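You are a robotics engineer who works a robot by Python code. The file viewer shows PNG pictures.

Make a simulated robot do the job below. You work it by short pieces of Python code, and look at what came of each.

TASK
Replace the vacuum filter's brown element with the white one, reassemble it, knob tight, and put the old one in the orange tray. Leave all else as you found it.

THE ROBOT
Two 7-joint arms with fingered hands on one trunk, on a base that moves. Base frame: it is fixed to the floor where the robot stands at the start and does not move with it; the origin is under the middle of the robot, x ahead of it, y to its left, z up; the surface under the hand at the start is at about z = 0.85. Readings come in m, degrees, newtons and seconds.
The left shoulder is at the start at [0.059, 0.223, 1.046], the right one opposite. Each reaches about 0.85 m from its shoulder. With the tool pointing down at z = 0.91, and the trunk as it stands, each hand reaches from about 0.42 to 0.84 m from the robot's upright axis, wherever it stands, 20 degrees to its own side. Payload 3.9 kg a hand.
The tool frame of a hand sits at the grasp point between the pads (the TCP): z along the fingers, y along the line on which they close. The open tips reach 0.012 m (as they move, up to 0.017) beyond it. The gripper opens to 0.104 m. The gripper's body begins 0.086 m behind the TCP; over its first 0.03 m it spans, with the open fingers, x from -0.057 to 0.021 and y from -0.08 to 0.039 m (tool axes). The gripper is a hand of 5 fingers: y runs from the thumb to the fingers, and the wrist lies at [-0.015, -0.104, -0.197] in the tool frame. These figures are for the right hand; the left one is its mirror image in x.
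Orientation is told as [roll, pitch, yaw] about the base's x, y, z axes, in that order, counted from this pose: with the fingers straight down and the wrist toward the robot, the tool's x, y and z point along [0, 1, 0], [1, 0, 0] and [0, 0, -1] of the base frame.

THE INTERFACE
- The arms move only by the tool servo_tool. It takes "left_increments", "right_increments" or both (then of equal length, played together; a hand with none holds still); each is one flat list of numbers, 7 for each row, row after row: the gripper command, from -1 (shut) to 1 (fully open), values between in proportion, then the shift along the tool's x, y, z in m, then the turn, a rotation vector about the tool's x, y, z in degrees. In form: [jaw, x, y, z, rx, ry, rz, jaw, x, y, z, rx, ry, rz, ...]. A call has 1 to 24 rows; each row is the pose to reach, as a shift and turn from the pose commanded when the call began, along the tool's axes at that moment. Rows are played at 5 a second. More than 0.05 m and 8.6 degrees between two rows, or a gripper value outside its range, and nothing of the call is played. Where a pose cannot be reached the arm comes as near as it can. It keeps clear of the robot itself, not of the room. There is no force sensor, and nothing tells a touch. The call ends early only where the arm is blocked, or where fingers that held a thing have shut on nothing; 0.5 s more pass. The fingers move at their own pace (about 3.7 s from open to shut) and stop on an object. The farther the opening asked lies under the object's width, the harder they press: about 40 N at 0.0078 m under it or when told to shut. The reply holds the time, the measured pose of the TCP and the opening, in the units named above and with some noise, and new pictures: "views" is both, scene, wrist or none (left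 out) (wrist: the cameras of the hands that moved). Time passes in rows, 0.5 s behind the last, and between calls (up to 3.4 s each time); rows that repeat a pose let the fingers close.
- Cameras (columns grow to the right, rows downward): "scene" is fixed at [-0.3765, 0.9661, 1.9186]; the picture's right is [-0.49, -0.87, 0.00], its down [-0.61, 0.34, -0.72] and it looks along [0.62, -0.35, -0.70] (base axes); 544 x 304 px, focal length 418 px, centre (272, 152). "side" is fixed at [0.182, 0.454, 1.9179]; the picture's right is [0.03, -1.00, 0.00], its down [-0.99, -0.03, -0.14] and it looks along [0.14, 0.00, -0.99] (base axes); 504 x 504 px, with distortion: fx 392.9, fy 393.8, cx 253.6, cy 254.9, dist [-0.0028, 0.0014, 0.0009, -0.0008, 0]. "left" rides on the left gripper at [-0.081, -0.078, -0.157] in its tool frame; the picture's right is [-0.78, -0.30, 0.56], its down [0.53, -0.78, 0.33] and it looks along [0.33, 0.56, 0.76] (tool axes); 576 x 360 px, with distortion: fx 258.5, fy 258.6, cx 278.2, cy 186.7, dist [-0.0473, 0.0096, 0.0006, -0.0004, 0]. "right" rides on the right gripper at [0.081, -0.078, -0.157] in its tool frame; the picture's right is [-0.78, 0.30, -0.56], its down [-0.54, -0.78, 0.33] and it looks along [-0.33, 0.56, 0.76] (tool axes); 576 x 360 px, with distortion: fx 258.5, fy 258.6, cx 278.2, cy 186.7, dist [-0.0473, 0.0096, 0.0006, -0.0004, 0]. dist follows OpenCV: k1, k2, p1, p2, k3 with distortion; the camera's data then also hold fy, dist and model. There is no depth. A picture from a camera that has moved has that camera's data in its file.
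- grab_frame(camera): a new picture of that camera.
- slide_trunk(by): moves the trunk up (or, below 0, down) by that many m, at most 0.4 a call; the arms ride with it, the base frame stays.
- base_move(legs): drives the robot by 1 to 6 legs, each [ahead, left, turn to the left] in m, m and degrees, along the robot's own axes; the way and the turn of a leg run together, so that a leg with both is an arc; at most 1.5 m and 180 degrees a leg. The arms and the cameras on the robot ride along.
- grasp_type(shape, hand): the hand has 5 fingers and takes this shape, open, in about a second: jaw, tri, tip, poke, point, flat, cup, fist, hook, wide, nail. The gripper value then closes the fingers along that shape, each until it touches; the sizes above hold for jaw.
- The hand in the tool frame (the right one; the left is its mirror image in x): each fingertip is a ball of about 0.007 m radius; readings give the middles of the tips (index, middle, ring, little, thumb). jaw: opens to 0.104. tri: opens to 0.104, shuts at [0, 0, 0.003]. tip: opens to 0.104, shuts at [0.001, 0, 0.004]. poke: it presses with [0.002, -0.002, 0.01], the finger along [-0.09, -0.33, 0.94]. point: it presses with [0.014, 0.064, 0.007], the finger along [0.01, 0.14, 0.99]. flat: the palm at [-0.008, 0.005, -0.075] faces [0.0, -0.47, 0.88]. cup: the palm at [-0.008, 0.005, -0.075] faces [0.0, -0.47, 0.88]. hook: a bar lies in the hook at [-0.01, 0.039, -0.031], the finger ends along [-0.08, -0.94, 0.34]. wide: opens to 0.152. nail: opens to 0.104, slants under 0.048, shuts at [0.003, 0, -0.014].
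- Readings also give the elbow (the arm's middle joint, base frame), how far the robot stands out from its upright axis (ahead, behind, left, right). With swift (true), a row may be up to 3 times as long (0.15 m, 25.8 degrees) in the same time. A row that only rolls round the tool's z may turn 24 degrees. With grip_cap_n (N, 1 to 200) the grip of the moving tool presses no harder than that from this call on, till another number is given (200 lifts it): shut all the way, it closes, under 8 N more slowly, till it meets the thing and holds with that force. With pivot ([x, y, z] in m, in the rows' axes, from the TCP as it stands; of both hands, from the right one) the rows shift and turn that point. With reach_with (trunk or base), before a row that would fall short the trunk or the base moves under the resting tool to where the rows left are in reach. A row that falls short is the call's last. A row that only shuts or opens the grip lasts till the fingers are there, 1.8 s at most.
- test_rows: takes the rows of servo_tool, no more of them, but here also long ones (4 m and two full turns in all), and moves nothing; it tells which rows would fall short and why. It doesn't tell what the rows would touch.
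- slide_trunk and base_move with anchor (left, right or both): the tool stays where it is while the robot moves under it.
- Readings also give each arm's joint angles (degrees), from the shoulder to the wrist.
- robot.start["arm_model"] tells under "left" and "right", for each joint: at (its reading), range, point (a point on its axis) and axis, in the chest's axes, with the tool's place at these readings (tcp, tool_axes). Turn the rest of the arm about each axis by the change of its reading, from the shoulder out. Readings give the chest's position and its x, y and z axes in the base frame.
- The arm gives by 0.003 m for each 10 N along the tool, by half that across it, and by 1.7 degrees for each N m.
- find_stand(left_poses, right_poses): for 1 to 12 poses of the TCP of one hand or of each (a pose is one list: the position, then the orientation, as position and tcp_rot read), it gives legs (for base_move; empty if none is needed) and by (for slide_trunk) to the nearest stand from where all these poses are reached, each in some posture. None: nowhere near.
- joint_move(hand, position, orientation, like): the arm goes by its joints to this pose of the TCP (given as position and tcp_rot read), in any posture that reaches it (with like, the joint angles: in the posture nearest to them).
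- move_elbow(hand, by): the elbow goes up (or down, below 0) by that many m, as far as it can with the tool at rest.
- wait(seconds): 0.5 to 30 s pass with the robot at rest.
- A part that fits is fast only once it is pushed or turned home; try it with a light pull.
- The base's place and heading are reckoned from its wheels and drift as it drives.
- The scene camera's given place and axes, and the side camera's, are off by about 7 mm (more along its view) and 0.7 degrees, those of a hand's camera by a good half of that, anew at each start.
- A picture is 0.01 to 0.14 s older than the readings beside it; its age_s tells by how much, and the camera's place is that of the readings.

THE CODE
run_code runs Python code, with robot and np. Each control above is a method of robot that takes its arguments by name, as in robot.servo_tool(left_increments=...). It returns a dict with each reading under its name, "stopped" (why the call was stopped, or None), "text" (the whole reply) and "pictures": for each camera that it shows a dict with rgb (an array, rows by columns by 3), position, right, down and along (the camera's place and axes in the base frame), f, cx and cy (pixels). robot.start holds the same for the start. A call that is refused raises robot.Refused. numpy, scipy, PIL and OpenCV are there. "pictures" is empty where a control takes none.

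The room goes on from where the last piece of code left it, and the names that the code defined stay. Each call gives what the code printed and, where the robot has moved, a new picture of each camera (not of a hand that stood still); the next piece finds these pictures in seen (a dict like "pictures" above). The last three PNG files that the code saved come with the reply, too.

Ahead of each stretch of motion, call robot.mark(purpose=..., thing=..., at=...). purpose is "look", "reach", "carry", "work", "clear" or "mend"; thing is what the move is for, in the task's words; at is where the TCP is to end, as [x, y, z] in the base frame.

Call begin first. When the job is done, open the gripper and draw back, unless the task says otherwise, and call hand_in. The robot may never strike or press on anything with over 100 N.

Request:
begin()

```text
The code runs in /workdir/runs/start0.
t: 0.0
left_position: [0.3202, 0.4206, 1.0337]
left_tcp_rot: [0.0, -0.1, -0.1]
left_opening: 0.1038
left_shape: jaw
left_fingertips: [[-0.0059, 0.0584, 0.0033], [0.011, 0.0596, 0.0035], [0.0281, 0.0593, -0.0001], [0.0433, 0.0568, -0.019], [0.0001, -0.0587, 0.0021]]
left_joint angles: [65.1, 122.4, -28.3, 126.1, 112.1, -67.3, 18.4]
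left_elbow: [-0.068, 0.5019, 1.1541]
right_position: [0.4322, 0.0583, 1.1316]
right_tcp_rot: [-0.1, 0.1, 0.0]
right_opening: 0.1038
right_shape: jaw
right_fingertips: [[0.0062, 0.0583, 0.0022], [-0.0111, 0.0596, 0.0043], [-0.0281, 0.0585, 0.0006], [-0.0443, 0.0564, -0.019], [-0.0002, -0.059, 0.0016]]
right_joint angles: [136.1, 8.1, -77.4, 90.9, -90.6, 102.4, -97.3]
right_elbow: [0.3227, -0.2491, 1.2425]
trunk travel left (down, up): [-0.171, 0.22]
robot x, y, heading: [0.0017, -0.0051, 0.0]
stands out: [0.508, 0.426, 0.582, 0.309]
chest position: [0.0206, 0.0016, 1.0532]
chest axes: [[0.985, -0.0004, -0.1727], [0.0, 1.0, -0.0021], [0.1727, 0.0021, 0.985]]
at 0 s; pictures: scene, right, left, side
```

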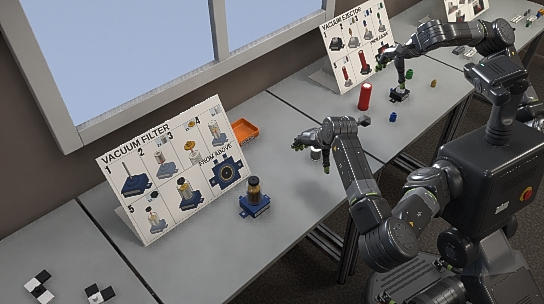

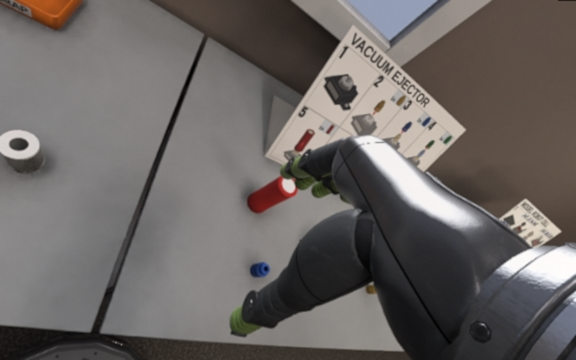

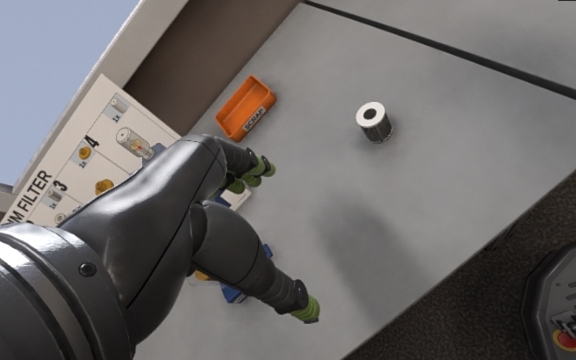

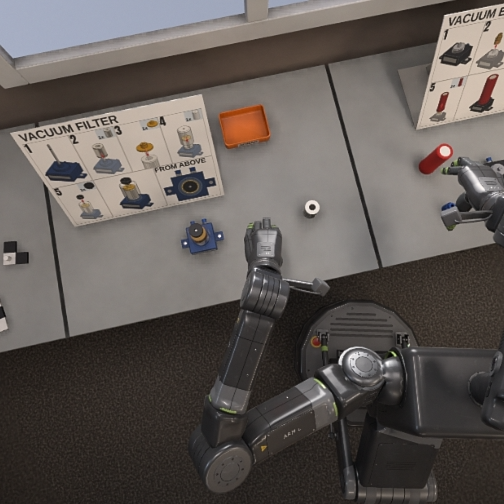

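```python
import numpy as np, cv2
from PIL import Image
S=robot.start
print(S.keys())
print(S['arm_model'])
P=S['pictures']
for k in P: print(k,{a:b for a,b in P[k].items() if a!='rgb'})
def crop(p,x0,y0,x1,y1,s,name):
    im=p['rgb'] if isinstance(p,dict) else p
    c=cv2.resize(np.ascontiguousarray(im[y0:y1,x0:x1]),None,fx=s,fy=s,interpolation=cv2.INTER_CUBIC)
    Image.fromarray(c).save(name)
crop(P['side'],0,80,250,270,5,'a.png')
crop(P['scene'],90,85,290,255,6,'b.png')
```

```text
dict_keys(['stopped', 'text', 't', 'left_position', 'left_tcp_rot', 'left_opening', 'left_shape', 'left_fingertips', 'left_joint angles', 'left_elbow', 'right_position', 'right_tcp_rot', 'right_opening', 'right_shape', 'right_fingertips', 'right_joint angles', 'right_elbow', 'trunk travel left (down, up)', 'robot x, y, heading', 'stands out', 'chest position', 'chest axes', 'pictures', 'arm_model'])
{'left': {'at': [65.07, 122.39, -28.31, 126.07, 112.14, -67.33, 18.43], 'range': [[-66.0, 170.0], [-23.0, 147.0], [-147.0, 147.0], [2.0, 144.0], [-164.0, 164.0], [-115.0, 115.0], [-172.0, 172.0]], 'point': [[0.0395, 0.1514, 0.0009], [0.0395, 0.2209, 0.001], [-0.0083, 0.3038, 0.0234], [-0.1051, 0.5024, 0.0881], [-0.0192, 0.4907, 0.1356], [0.1616, 0.4306, 0.2128], [0.2018, 0.4307, 0.1752]], 'axis': [[0.0004, -1.0, -0.0021], [0.4212, -0.0017, 0.907], [0.4861, -0.8438, -0.2274], [0.4744, 0.4733, -0.7423], [-0.8794, 0.2924, -0.3756], [-0.2152, -0.9481, -0.2342], [-0.7308, -0.0028, 0.6826]], 'slides': [False, False, False, False, False, False, False], 'tcp': [0.2986, 0.4162, 0.0365], 'tool_axes': [[-0.0007, 1.0, 0.0034], [0.985, 0.0001, 0.1728], [0.1728, 0.0034, -0.985]]}, 'right': {'at': [136.11, 8.09, -77.4, 90.9, -90.58, 102.42, -97.33], 'range': [[-66.0, 170.0], [-23.0, 147.0], [-147.0, 147.0],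 [2.0, 144.0], [-164.0, 164.0], [-115.0, 115.0], [-172.0, 172.0]], 'point': [[0.0396, -0.1557, 0.0002], [0.0397, -0.2252, 0.0001], [0.1071, -0.2392, 0.0702], [0.2632, -0.2524, 0.2388], [0.2699, -0.1613, 0.2765], [0.2548, 0.0377, 0.3261], [0.295, 0.0378, 0.2885]], 'axis': [[0.0004, -1.0, -0.0021], [0.7208, 0.0017, -0.6931], [0.6863, -0.142, 0.7134], [-0.7247, -0.2175, 0.6538], [-0.0731, 0.9678, 0.241], [-0.6779, 0.129, -0.7238], [0.7301, 0.003, -0.6833]], 'slides': [False, False, False, False, False, False, False], 'tcp': [0.3916, 0.0534, 0.1497], 'tool_axes': [[-0.0012, 1.0, 0.0031], [0.9851, 0.0006, 0.1719], [0.1719, 0.0032, -0.9851]]}}
scene {'position': array([-0.3765,  0.9661,  1.9186]), 'right': array([-0.4906, -0.8714,  0.    ]), 'down': array([-0.6076,  0.3421, -0.7168]), 'along': array([ 0.6246, -0.3517, -0.6973]), 'f': 417.6, 'cx': 272.0, 'cy': 152.0, 'age_s': 0.118}
right {'position': array([0.3549, 0.14  , 1.2891]), 'right': array([ 0.2972, -0.7758,  0.5566]), 'down': array([-0.7766, -0.5356, -0.332 ]), 'along': array([ 0.5556, -0.3336, -0.7616]), 'f': 258.5, 'cx': 278.2, 'cy': 186.7, 'fy': 258.6, 'dist': array([-0.0473,  0.0096,  0.0006, -0.0004,  0.    ]), 'model': 'radial', 'age_s': 0.105}
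left {'position': array([0.2435, 0.3381, 1.1904]), 'right': array([-0.2936, -0.7767, -0.5572]), 'down': array([-0.7785,  0.5325, -0.3322]), 'along': array([ 0.5548,  0.3363, -0.761 ]), 'f': 258.5, 'cx': 278.2, 'cy': 186.7, 'fy': 258.6, 'dist': array([-0.0473,  0.0096,  0.0006, -0.0004,  0.    ]), 'model': 'radial', 'age_s': 0.133}
side {'position': array([0.182 , 0.454 , 1.9179]), 'right': array([ 0.0339, -0.9994,  0.    ]), 'down': array([-0.9889, -0.0335, -0.1447]), 'along': array([ 0.1446,  0.0049, -0.9895]), 'f': 392.9, 'cx': 253.6, 'cy': 254.9, 'fy': 393.8, 'dist': array([-0.0028,  0.0014,  0.0009, -0.0008,  0.    ]), 'model': 'radial', 'age_s': 0.114}
at 0 s; pictures: a.png, b.png
```

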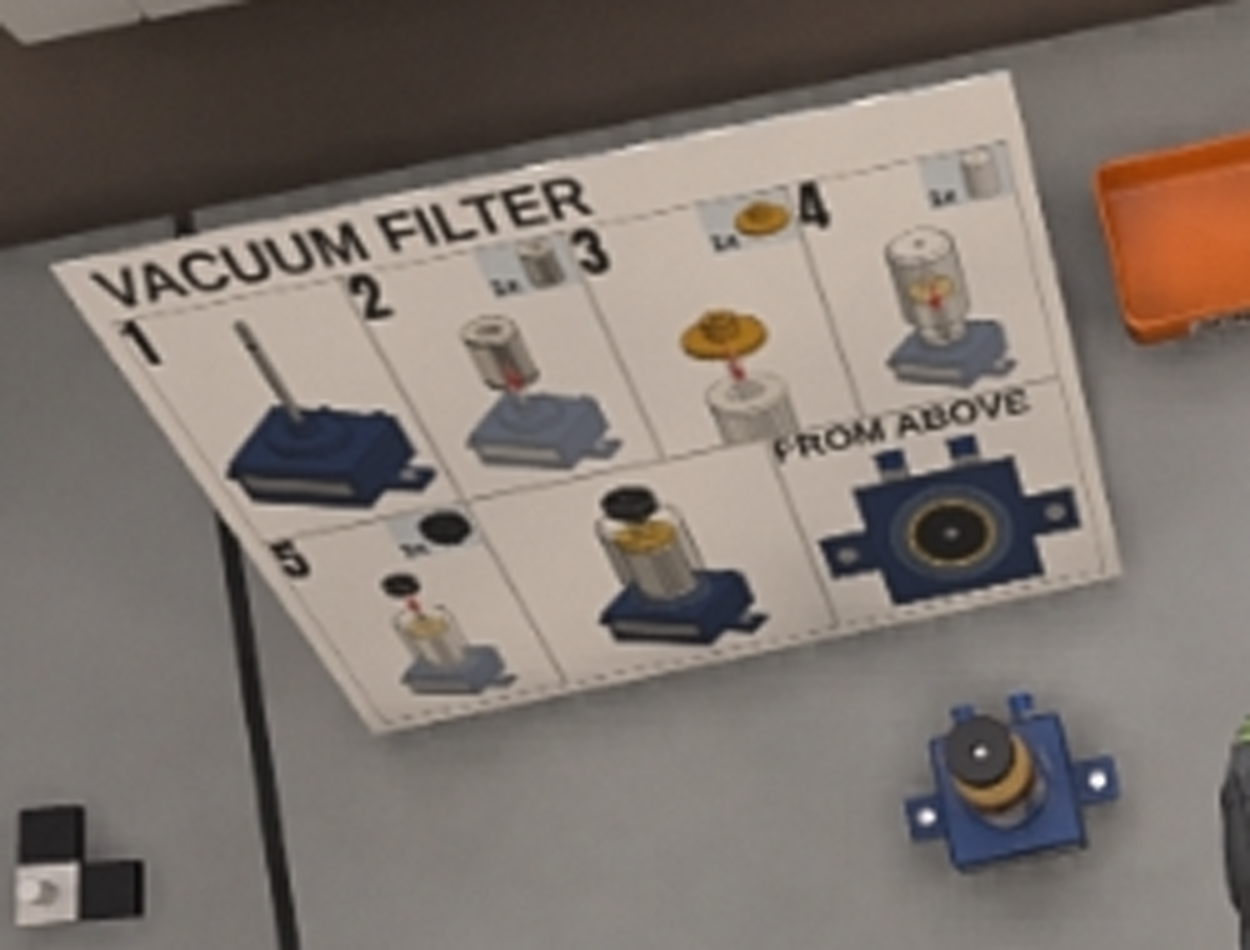

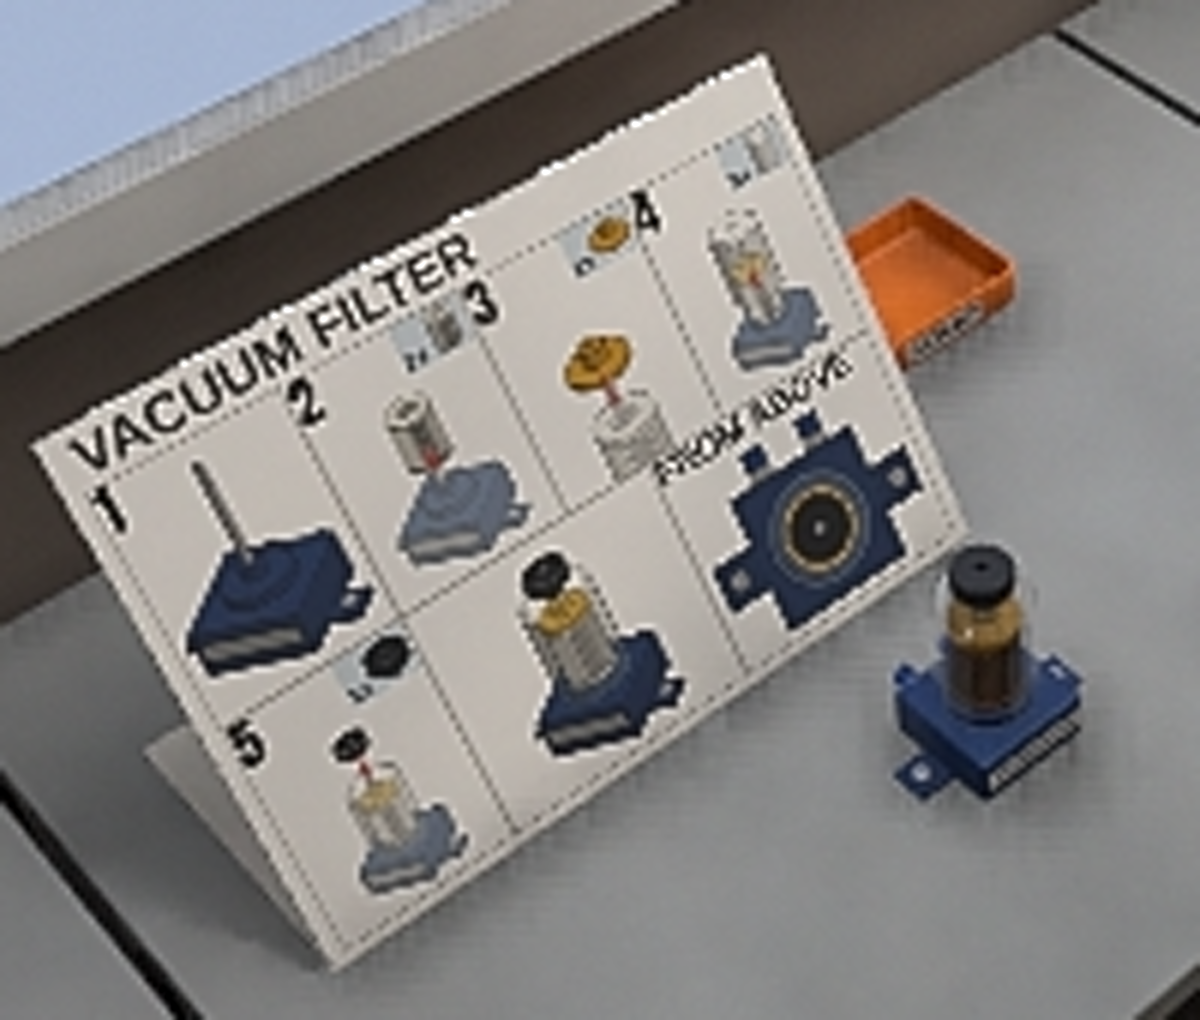

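```python
def grab(cam,n=6):
    ims=[];p=None
    for i in range(n):
        r=robot.grab_frame(camera=cam); p=r['pictures'][cam]; ims.append(p['rgb'].astype(float))
    p=dict(p); p['rgb']=np.clip(np.mean(ims,0)+.5,0,255).astype(np.uint8); p['sd']=np.std(ims,0).mean()
    return p
G={c:grab(c,8) for c in ['scene','side','left','right']}
print([G[c]['sd'] for c in G])
crop(G['scene'],228,168,280,226,18,'a.png')
crop(G['side'],175,210,230,262,18,'b.png')
crop(G['left'],340,85,410,155,14,'c.png')
r=robot.grab_frame(camera='left'); print(r['text'])
```

```text
[np.float64(0.7289237335869359), np.float64(0.699977466685006), np.float64(5.739755728196858), np.float64(4.209621443668898)]
taken
at 0 s; pictures: a.png, b.png, c.png
```

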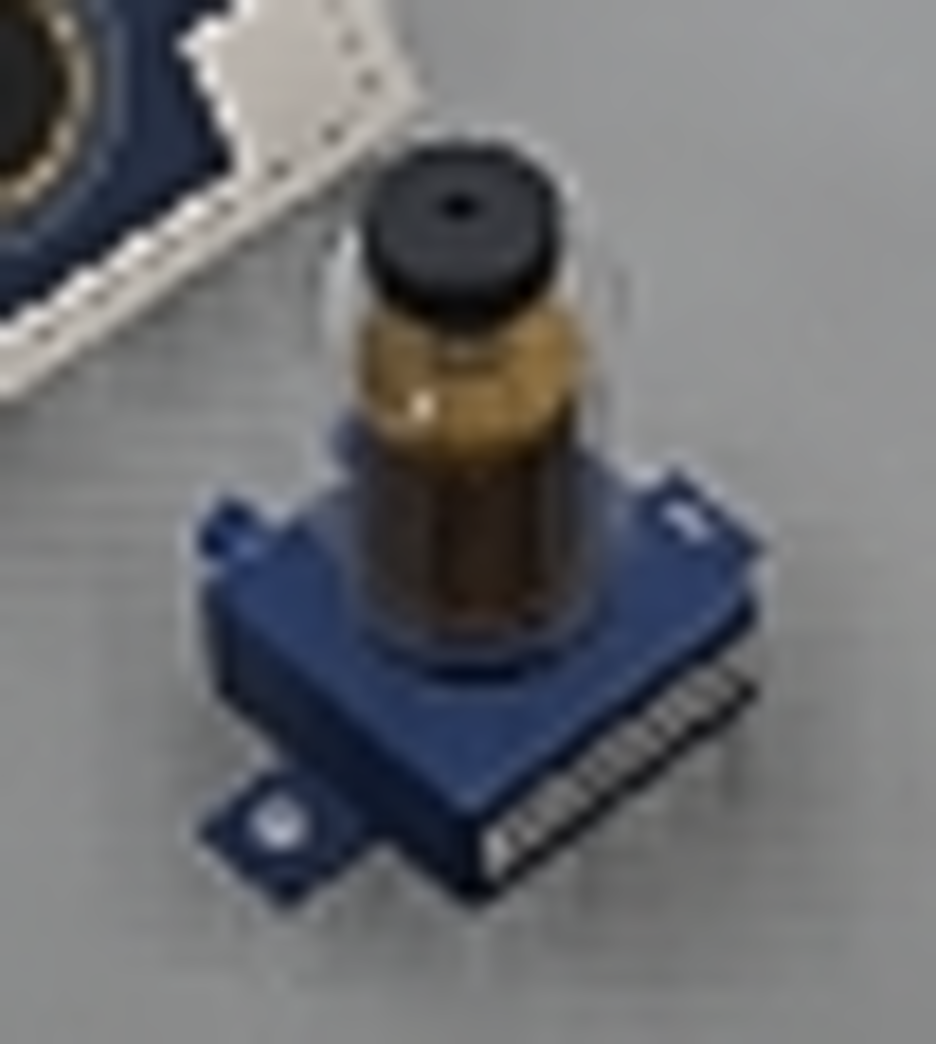

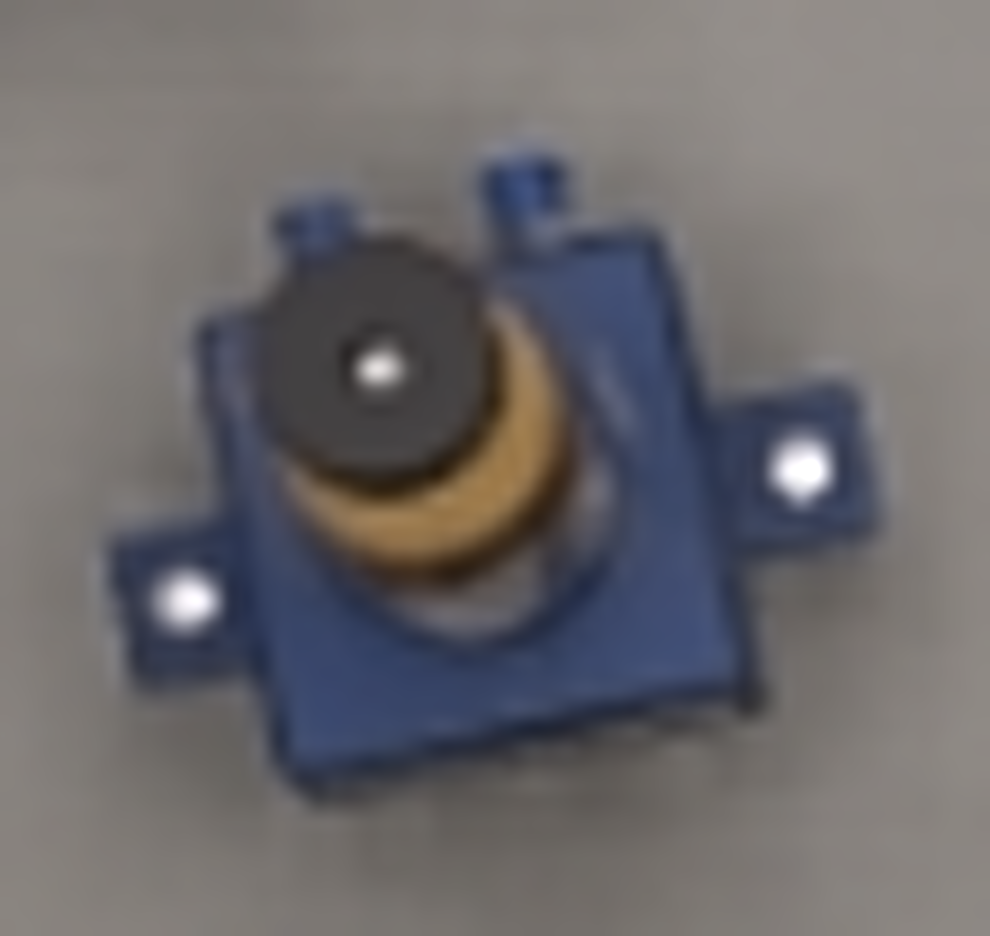

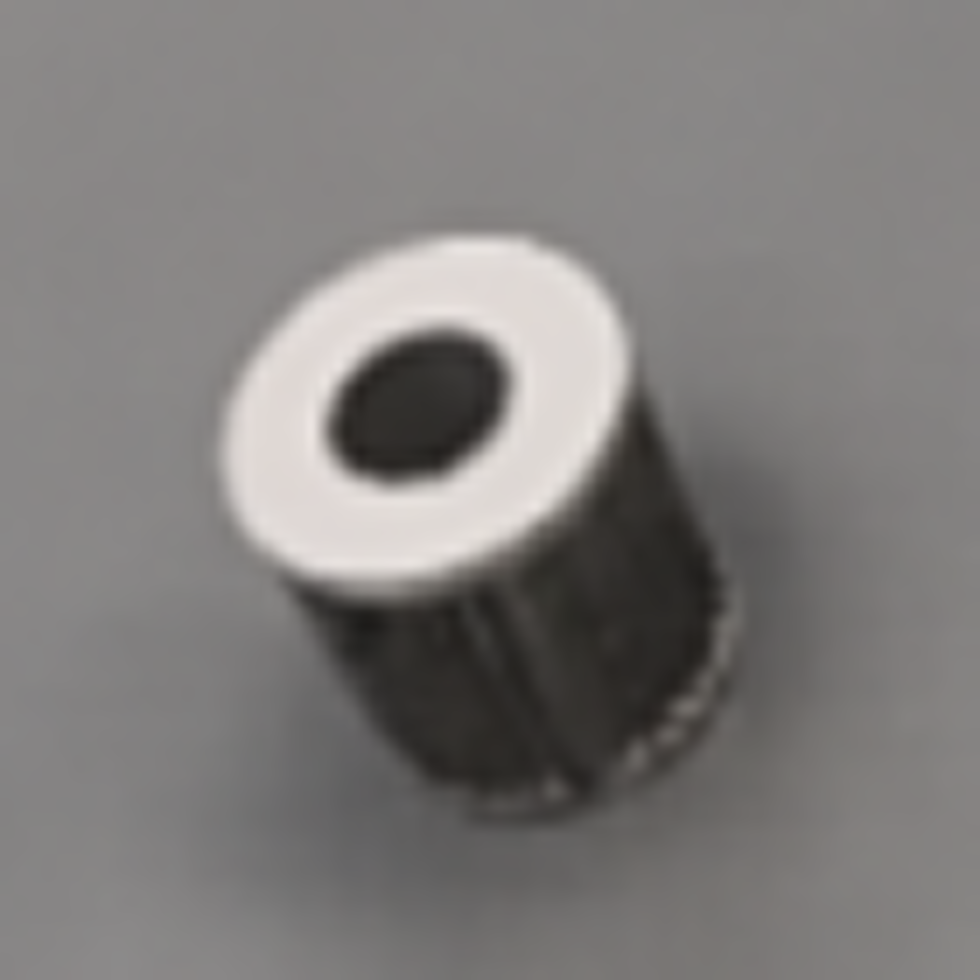

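```python
from scipy.spatial.transform import Rotation as Rot, Slerp
from scipy.optimize import least_squares
np.set_printoptions(precision=4,suppress=True,linewidth=150)
def Kd(p):
    K=np.array([[p['f'],0,p['cx']],[0,p.get('fy',p['f']),p['cy']],[0,0,1.]]); d=np.array(p.get('dist',np.zeros(5)),float); return K,d
def Rc(p):
    M=np.array([p['right'],p['down'],p['along']]).T
    u,s,v=np.linalg.svd(M); return u@v
def ray(p,uv):
    K,d=Kd(p); n=cv2.undistortPoints(np.array([[uv]],float),K,d)[0,0]
    v=Rc(p)@np.array([n[0],n[1],1]); return np.array(p['position']),v/np.linalg.norm(v)
def proj(p,X):
    K,d=Kd(p); X=np.atleast_2d(X); Xc=(X-np.array(p['position']))@Rc(p)
    return cv2.projectPoints(Xc.reshape(-1,1,3),np.zeros(3),np.zeros(3),K,d)[0].reshape(-1,2)
def onz(p,uv,z):
    o,v=ray(p,uv); return o+v*(z-o[2])/v[2]
def tri(obs):
    A=np.zeros((3,3));b=np.zeros(3);rs=[ray(p,uv) for p,uv in obs]
    for o,v in rs:
        M=np.eye(3)-np.outer(v,v);A+=M;b+=M@o
    X=np.linalg.solve(A,b)
    return X,np.array([np.linalg.norm(np.cross(X-o,v)) for o,v in rs])
def uvc(x0,y0,s,u,v): return (x0+(u+.5)/s-.5,y0+(v+.5)/s-.5)
sc,sd,lf,rt=G['scene'],G['side'],G['left'],G['right']
print('knob top',tri([(sc,uvc(228,168,18,460,207)),(sd,uvc(175,210,18,374,358))]))
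print('boltL',tri([(sc,uvc(228,168,18,280,822)),(sd,uvc(175,210,18,186,600))]))
print('boltR',tri([(sc,uvc(228,168,18,683,515)),(sd,uvc(175,210,18,801,468))]))
print('corner',tri([(sc,uvc(228,168,18,470,808)),(sd,uvc(175,210,18,283,770))]))
crop(sd,295,192,330,227,20,'a.png')
crop(rt,0,115,70,185,14,'b.png')
crop(sc,300,135,335,170,20,'c.png')
print(Rc(lf),lf['position'],P['left']['position'])
```

```text
knob top (array([0.3764, 0.6031, 0.9933]), array([0.0034, 0.0034]))
boltL (array([0.364 , 0.6488, 0.8712]), array([0.0036, 0.0036]))
boltR (array([0.3862, 0.5569, 0.8767]), array([0.0036, 0.0036]))
corner (array([0.3343, 0.6277, 0.896 ]), array([0.0024, 0.0024]))
[[-0.2936 -0.7785  0.5548]
 [-0.7767  0.5325  0.3363]
 [-0.5572 -0.3322 -0.761 ]] [0.2435 0.3381 1.1904] [0.2435 0.3381 1.1904]
at 0 s; pictures: a.png, b.png, c.png
```

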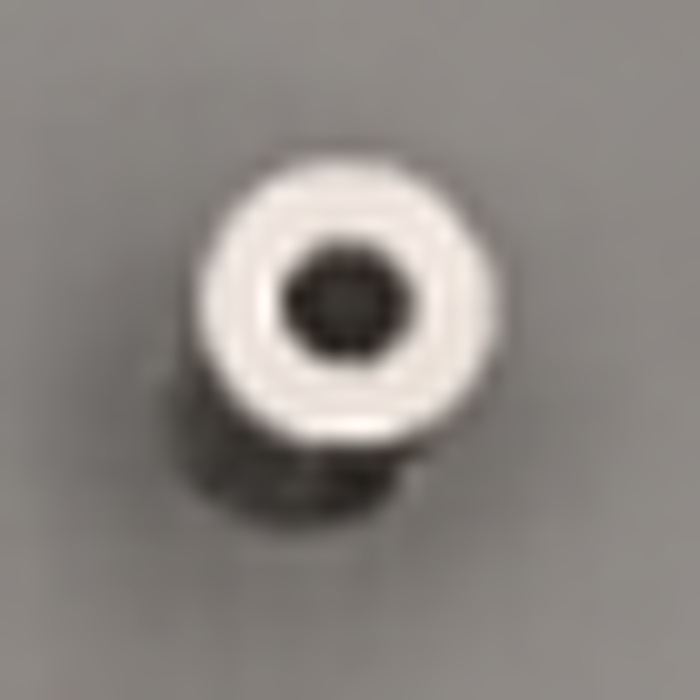

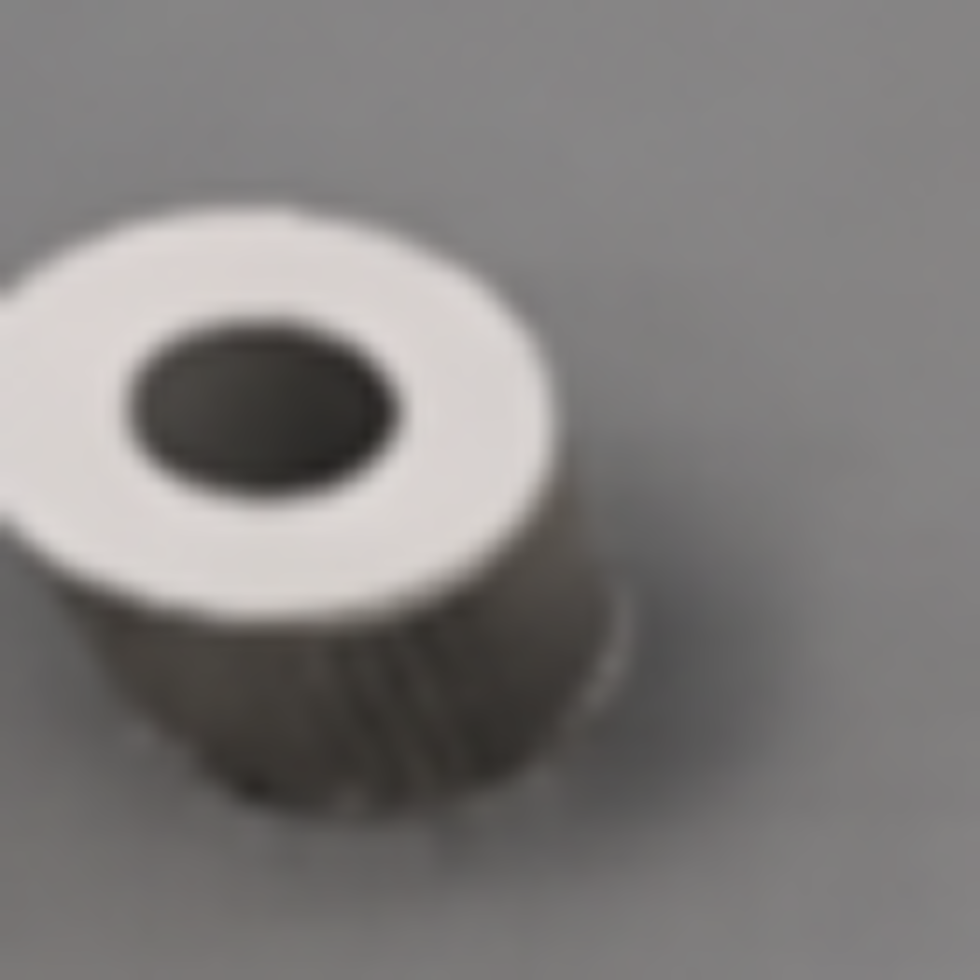

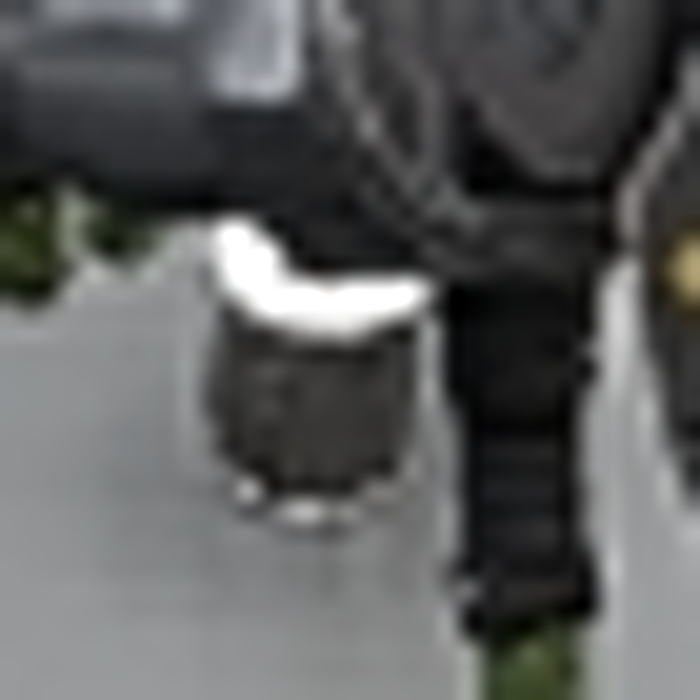

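```python
oL=(lf,uvc(340,85,14,420,405)); oR=(rt,uvc(0,115,14,263,410)); oS=(sd,uvc(295,192,20,348,300))
print(tri([oL,oR])); print(tri([oL,oR,oS])); print(tri([oL,oS])); print(tri([oR,oS]))
W=tri([oL,oR])[0]
def circ(c,r,n=72):
    a=np.linspace(0,2*np.pi,n); return np.array(c)+r*np.c_[np.cos(a),np.sin(a),0*a]
def over(p,box,s,curves,name,gamma=1.0):
    x0,y0,x1,y1=box
    im=p['rgb']
    if gamma!=1: im=(255*(im/255.)**gamma).astype(np.uint8)
    c=cv2.resize(np.ascontiguousarray(im[y0:y1,x0:x1]),None,fx=s,fy=s,interpolation=cv2.INTER_CUBIC)
    cols=[(255,0,0),(0,255,0),(0,255,255),(255,0,255),(255,255,0),(0,100,255),(255,128,0)]
    for i,C in enumerate(curves):
        uv=(proj(p,C)-[x0,y0]+.5)*s-.5
        if len(uv)==1: cv2.drawMarker(c,tuple(int(round(t)) for t in uv[0]),cols[i%7],cv2.MARKER_CROSS,14,1)
        else: cv2.polylines(c,[np.round(uv*16).astype(np.int32)],False,cols[i%7],1,cv2.LINE_AA,4)
    Image.fromarray(c).save(name)
cs=[circ(W,.018),circ(W,.008),circ(W-[0,0,.04],.018),circ(W-[0,0,.05],.018)]
over(lf,(340,85,410,155),12,cs,'a.png'); over(rt,(0,115,70,185),12,cs,'b.png')
for uv in [(220,113),(264,104),(272,139),(227,149)]: print('tray',onz(sd,uv,.88))
for uv in [(224,195),(75,227)]: print('board foot',onz(sd,uv,.855))
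print('board top',tri([(sd,uvc(0,80,5,1008,72)),(sc,uvc(90,85,6,763,53))]),tri([(sd,uvc(0,80,5,50,265)),(sc,uvc(90,85,6,30,440))]))
print('board foot',tri([(sd,uvc(0,80,5,1121,574)),(sc,uvc(90,85,6,970,533))]),tri([(sd,uvc(0,80,5,376,736)),(sc,uvc(90,85,6,335,970))]))
for uv in [(68,338),(381,268)]: print('edge',onz(sd,uv,.855))
```

```text
(array([0.4661, 0.3084, 0.9067]), array([0.0019, 0.0019]))
(array([0.4652, 0.3085, 0.9071]), array([0.0016, 0.0023, 0.0011]))
(array([0.4645, 0.3081, 0.9061]), array([0.0007, 0.0007]))
(array([0.4654, 0.309 , 0.9084]), array([0.0016, 0.0016]))
tray [0.734  0.5674 0.88  ]
tray [0.7654 0.4442 0.88  ]
tray [0.6616 0.4188 0.88  ]
tray [0.628  0.5431 0.88  ]
board foot [0.5034 0.5477 0.855 ]
board foot [0.3985 0.9548 0.855 ]
board top (array([0.6495, 0.5862, 1.1249]), array([0.0037, 0.0037])) (array([0.5464, 0.9909, 1.1241]), array([0.0024, 0.0024]))
board foot (array([0.5024, 0.5492, 0.8711]), array([0.0031, 0.0031])) (array([0.3983, 0.9515, 0.8687]), array([0.0029, 0.0029]))
edge [0.0989 0.9433 0.855 ]
edge [0.3133 0.1113 0.855 ]
at 0 s; pictures: a.png, b.png
```

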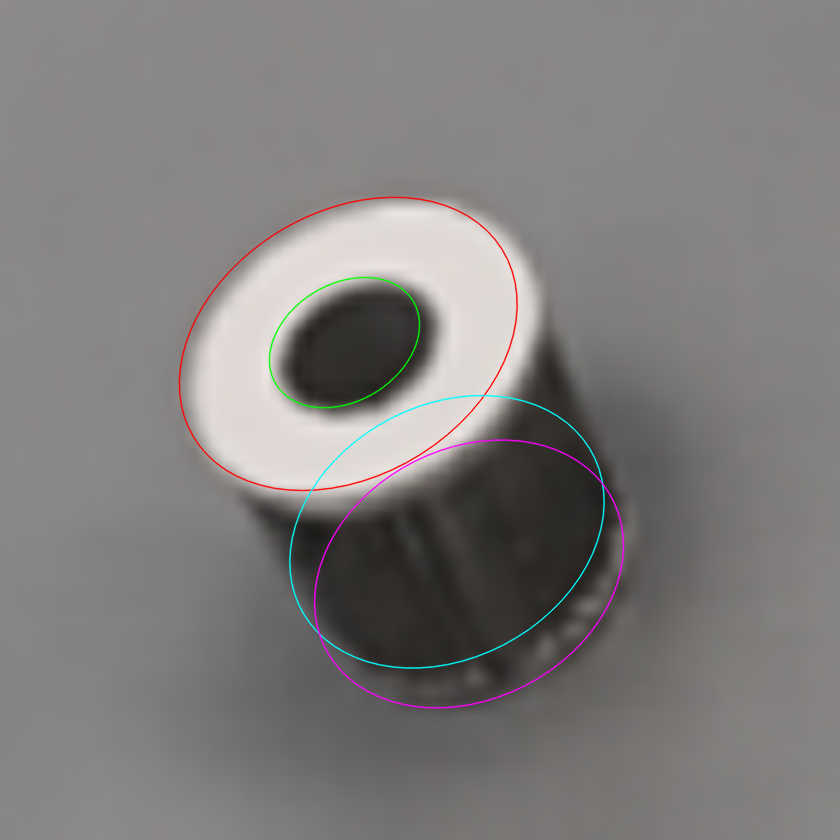

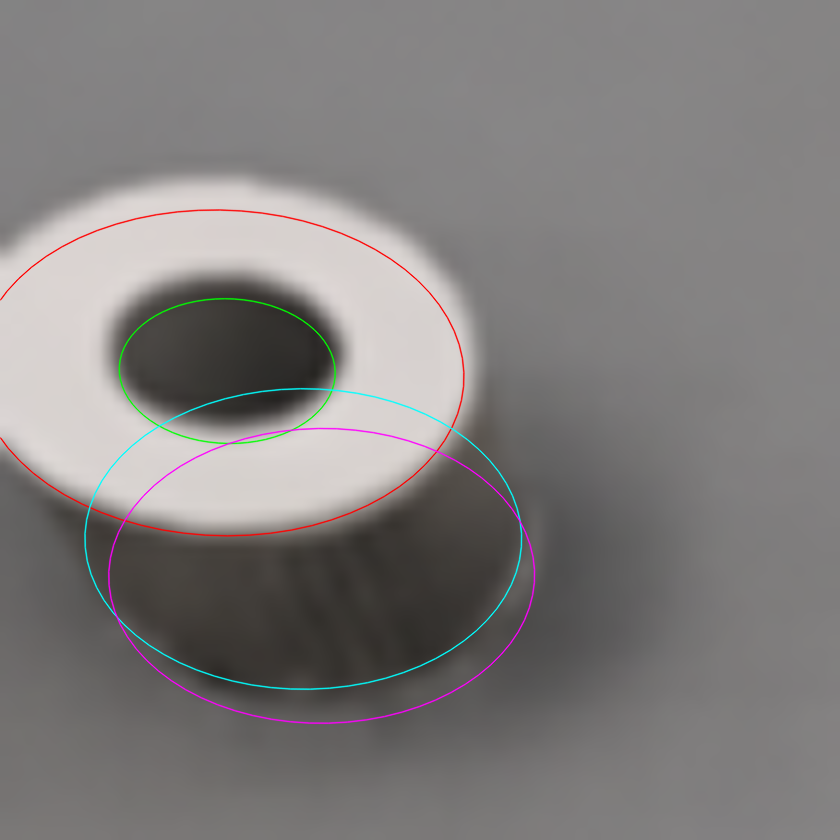

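```python
R0=np.array([[0,1,0],[1,0,0],[0,0,-1.]]).T
def Rof(rpy): return Rot.from_euler('xyz',rpy,degrees=True).as_matrix()@R0
def rpyof(R): return Rot.from_matrix(R@R0.T).as_euler('xyz',degrees=True)
cmd={'p':np.array(S['left_position']),'R':Rof([0,0,0]),'g':1.0}
def rows_of(poses):
    out=[]
    for g,p,R in poses:
        out+= [float(g)]+list(cmd['R'].T@(np.array(p)-cmd['p']))+list(Rot.from_matrix(cmd['R'].T@R).as_rotvec(degrees=True))
    return [float(x) for x in out]
K0=np.array([0.378,0.605,0.975])
for ys in [range(0,200,15),range(0,-200,-15)]:
    r=robot.test_rows(left_increments=rows_of([(1,K0,Rof([0,0,y])) for y in ys]))
    print(list(ys)); print(r['text'])
```

```text
[0, 15, 30, 45, 60, 75, 90, 105, 120, 135, 150, 165, 180, 195]
left hand would fall short: row 14 (row 14: joint 3, 6 at its end (1 is at the shoulder); short by 0.002 m and 73.0 degrees; another posture of the arm reaches the last pose; with reach_with the robot looks for a place from which the rows are in reach)
left fingertips at the last pose, as now bent (base frame): [[0.321, 0.595, 0.974], [0.324, 0.578, 0.973], [0.328, 0.561, 0.977], [0.335, 0.548, 0.996], [0.436, 0.619, 0.975]]
[0, -15, -30, -45, -60, -75, -90, -105, -120, -135, -150, -165, -180, -195]
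left hand would fall short: row 8, 9, 10, 11, 12, 13, 14 (row 8: joint 3, 6 at its end (1 is at the shoulder); short by 0.001 m and 15.0 degrees; another posture of the arm reaches the last pose; with reach_with the robot looks for a place from which the rows are in reach)
left fingertips at the last pose, as now bent (base frame): [[0.324, 0.625, 0.974], [0.319, 0.609, 0.973], [0.313, 0.592, 0.977], [0.312, 0.577, 0.996], [0.436, 0.589, 0.975]]
at 0 s; pictures: scene, side
```

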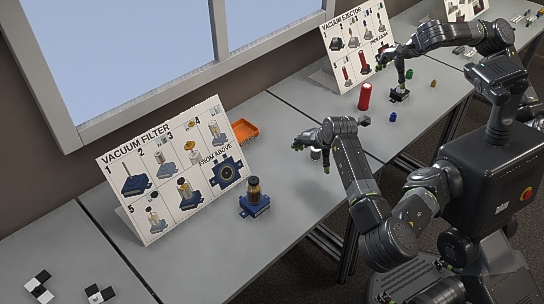

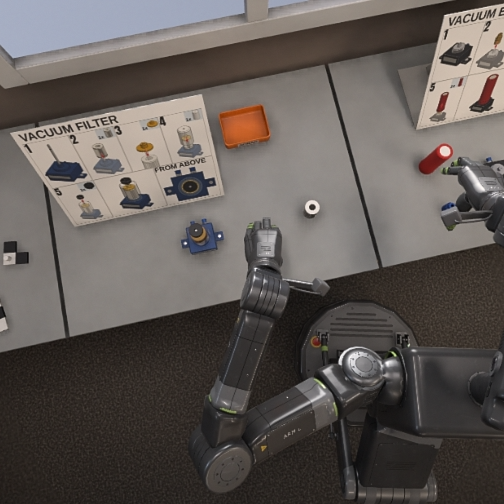

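```python
LOG=[]
def gof(w): return float(np.clip(w/0.052-1,-1,1))
def show(r):
    print('stopped',r['stopped'],'t',r['t'],'pos',r['left_position'],'rot',r['left_tcp_rot'],'open',r['left_opening'])
    print('  cmd',cmd['p'],rpyof(cmd['R']),'err mm',(np.array(r['left_position'])-cmd['p'])*1000)
    print('  tips',r['left_fingertips'],'\n  q',r['left_joint angles'],'elbow',r['left_elbow'])
def play(poses,quiet=False,**kw):
    r=robot.servo_tool(left_increments=rows_of(poses),**kw)
    cmd['g'],cmd['p'],cmd['R']=poses[-1][0],np.array(poses[-1][1],float),poses[-1][2]
    LOG.append((dict(cmd),{k:v for k,v in r.items() if k!='pictures'}))
    global last; last=r
    if not quiet or r['stopped']: show(r)
    if r['stopped']: print(r['text']); raise RuntimeError('stopped')
    return r
def yaw(): return rpyof(cmd['R'])[2]
def ease(n): 
    t=np.arange(1,n+1)/n; return t-np.sin(2*np.pi*t)/(2*np.pi)*0.6
def line(p1,y1=None,g1=None,n=None,p0=None,y0=None,g0=None,v=0.03):
    p0=cmd['p'] if p0 is None else np.array(p0,float); y0=yaw() if y0 is None else y0; g0=cmd['g'] if g0 is None else g0
    y1=y0 if y1 is None else y1; g1=g0 if g1 is None else g1; p1=np.array(p1,float)
    if n is None: n=max(2,int(np.ceil(max(np.linalg.norm(p1-p0)/v,abs(y1-y0)/5.2))))
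    return [(g1,p0+(p1-p0)*s,Rof([0,0,y0+(y1-y0)*s])) for s in ease(n)]
VIEWS={}
def snap(name,n=6):
    p=grab('left',n); p['tcp']=np.array(last['left_position']); p['rot']=np.array(last['left_tcp_rot']); p['cp']=cmd['p'].copy(); p['cR']=cmd['R'].copy(); p['tips']=np.array(last['left_fingertips'])
    VIEWS[name]=p; return p
lf.update(tcp=np.array(S['left_position']),rot=np.array(S['left_tcp_rot']),cp=cmd['p'].copy(),cR=cmd['R'].copy(),tips=np.array(S['left_fingertips'])); VIEWS['v0']=lf
robot.mark(purpose='reach',thing='knob',at=[0.378,0.605,0.975])
r=robot.grasp_type(shape='tri',hand='left'); show(r)
r=play(line([0.378,0.605,1.034],-25,gof(0.075),n=9))
p=snap('v1'); crop(p,0,0,576,360,2,'a.png')
```

```text
stopped None t 0.9 pos [0.3199, 0.4208, 1.0336] rot [-0.1, -0.1, -0.1] open 0.1019
  cmd [0.3202 0.4206 1.0337] [0. 0. 0.] err mm [-0.3  0.2 -0.1]
  tips [[-0.0077, 0.0581, 0.0026], [0.0087, 0.059, 0.0042], [0.0248, -0.008, -0.0503], [0.0361, -0.0088, -0.0557], [0.0001, -0.0587, 0.0021]] 
  q [65.2, 122.4, -28.4, 126.1, 112.2, -67.3, 18.4] elbow [-0.068, 0.5019, 1.1541]
stopped None t 3.9 pos [0.3779, 0.6056, 1.0352] rot [-0.1, 0.1, -25.1] open 0.0737
  cmd [0.378 0.605 1.034] [  0.   0. -25.] err mm [-0.1  0.6  1.2]
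  tips [[-0.0086, 0.0443, 0.0041], [0.0087, 0.0441, 0.0035], [0.025, -0.0068, -0.055], [0.0359, -0.0083, -0.0614], [0.0002, -0.0464, 0.0027]] 
  q [61.1, 94.0, -17.2, 73.8, 107.7, -95.2, -37.2] elbow [0.0604, 0.5479, 1.0734]
at 4 s; pictures: scene, left, side, a.png
```

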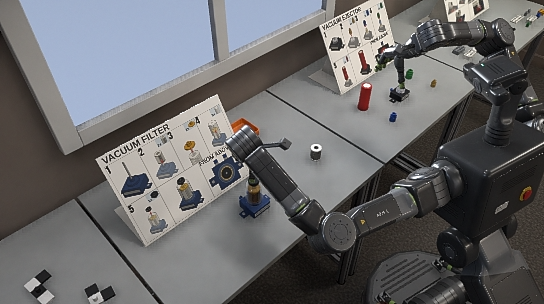

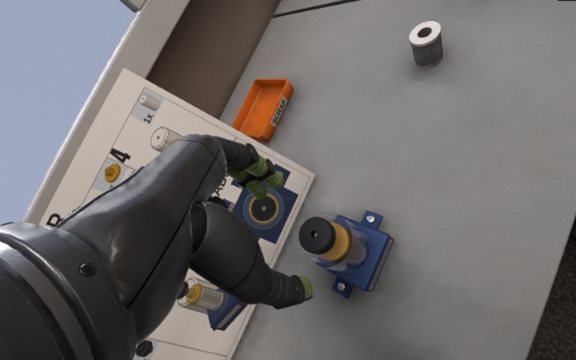

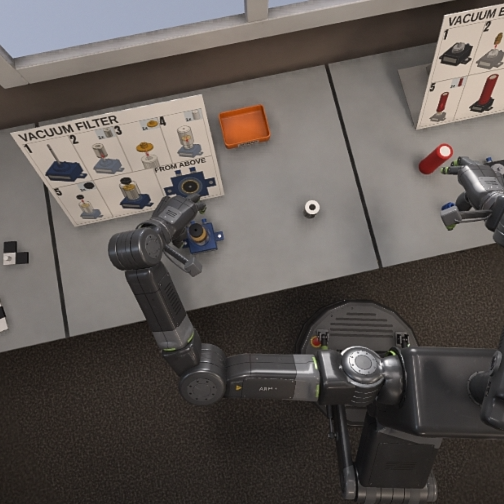

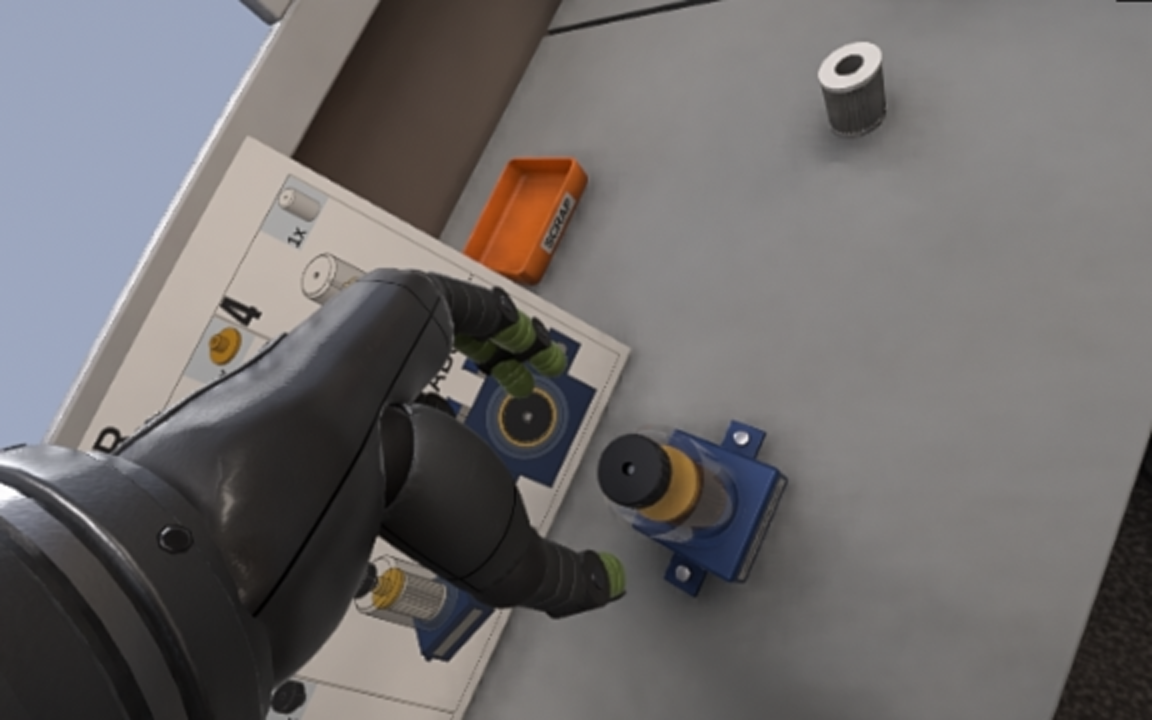

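```python
v1=VIEWS['v1']
over(v1,(290,200,400,305),10,[],'a.png',0.7)
over(v1,(395,10,455,75),14,[],'b.png')
sc1=grab('scene',6); sd1=grab('side',6)
crop(sc1,300,135,335,170,20,'c.png')
print(v1['position'],v1['tcp'],v1['rot'],Rof(v1['rot']).T@(v1['position']-v1['tcp']),Rof(v1['rot']).T@Rc(v1))
print(Rof(lf['rot']).T@(lf['position']-lf['tcp']),Rof(lf['rot']).T@Rc(lf))
```

```text
[0.2734 0.5639 1.1921] [0.3779 0.6056 1.0352] [ -0.1   0.1 -25.1] [-0.0824 -0.0772 -0.1566] [[-0.7762  0.5346  0.3343]
 [-0.2953 -0.7766  0.5564]
 [ 0.5571  0.3332  0.7607]]
[-0.0826 -0.0763 -0.1568] [[-0.7772  0.5312  0.3372]
 [-0.2932 -0.78    0.5529]
 [ 0.5567  0.3308  0.762 ]]
at 4 s; pictures: a.png, b.png, c.png
```

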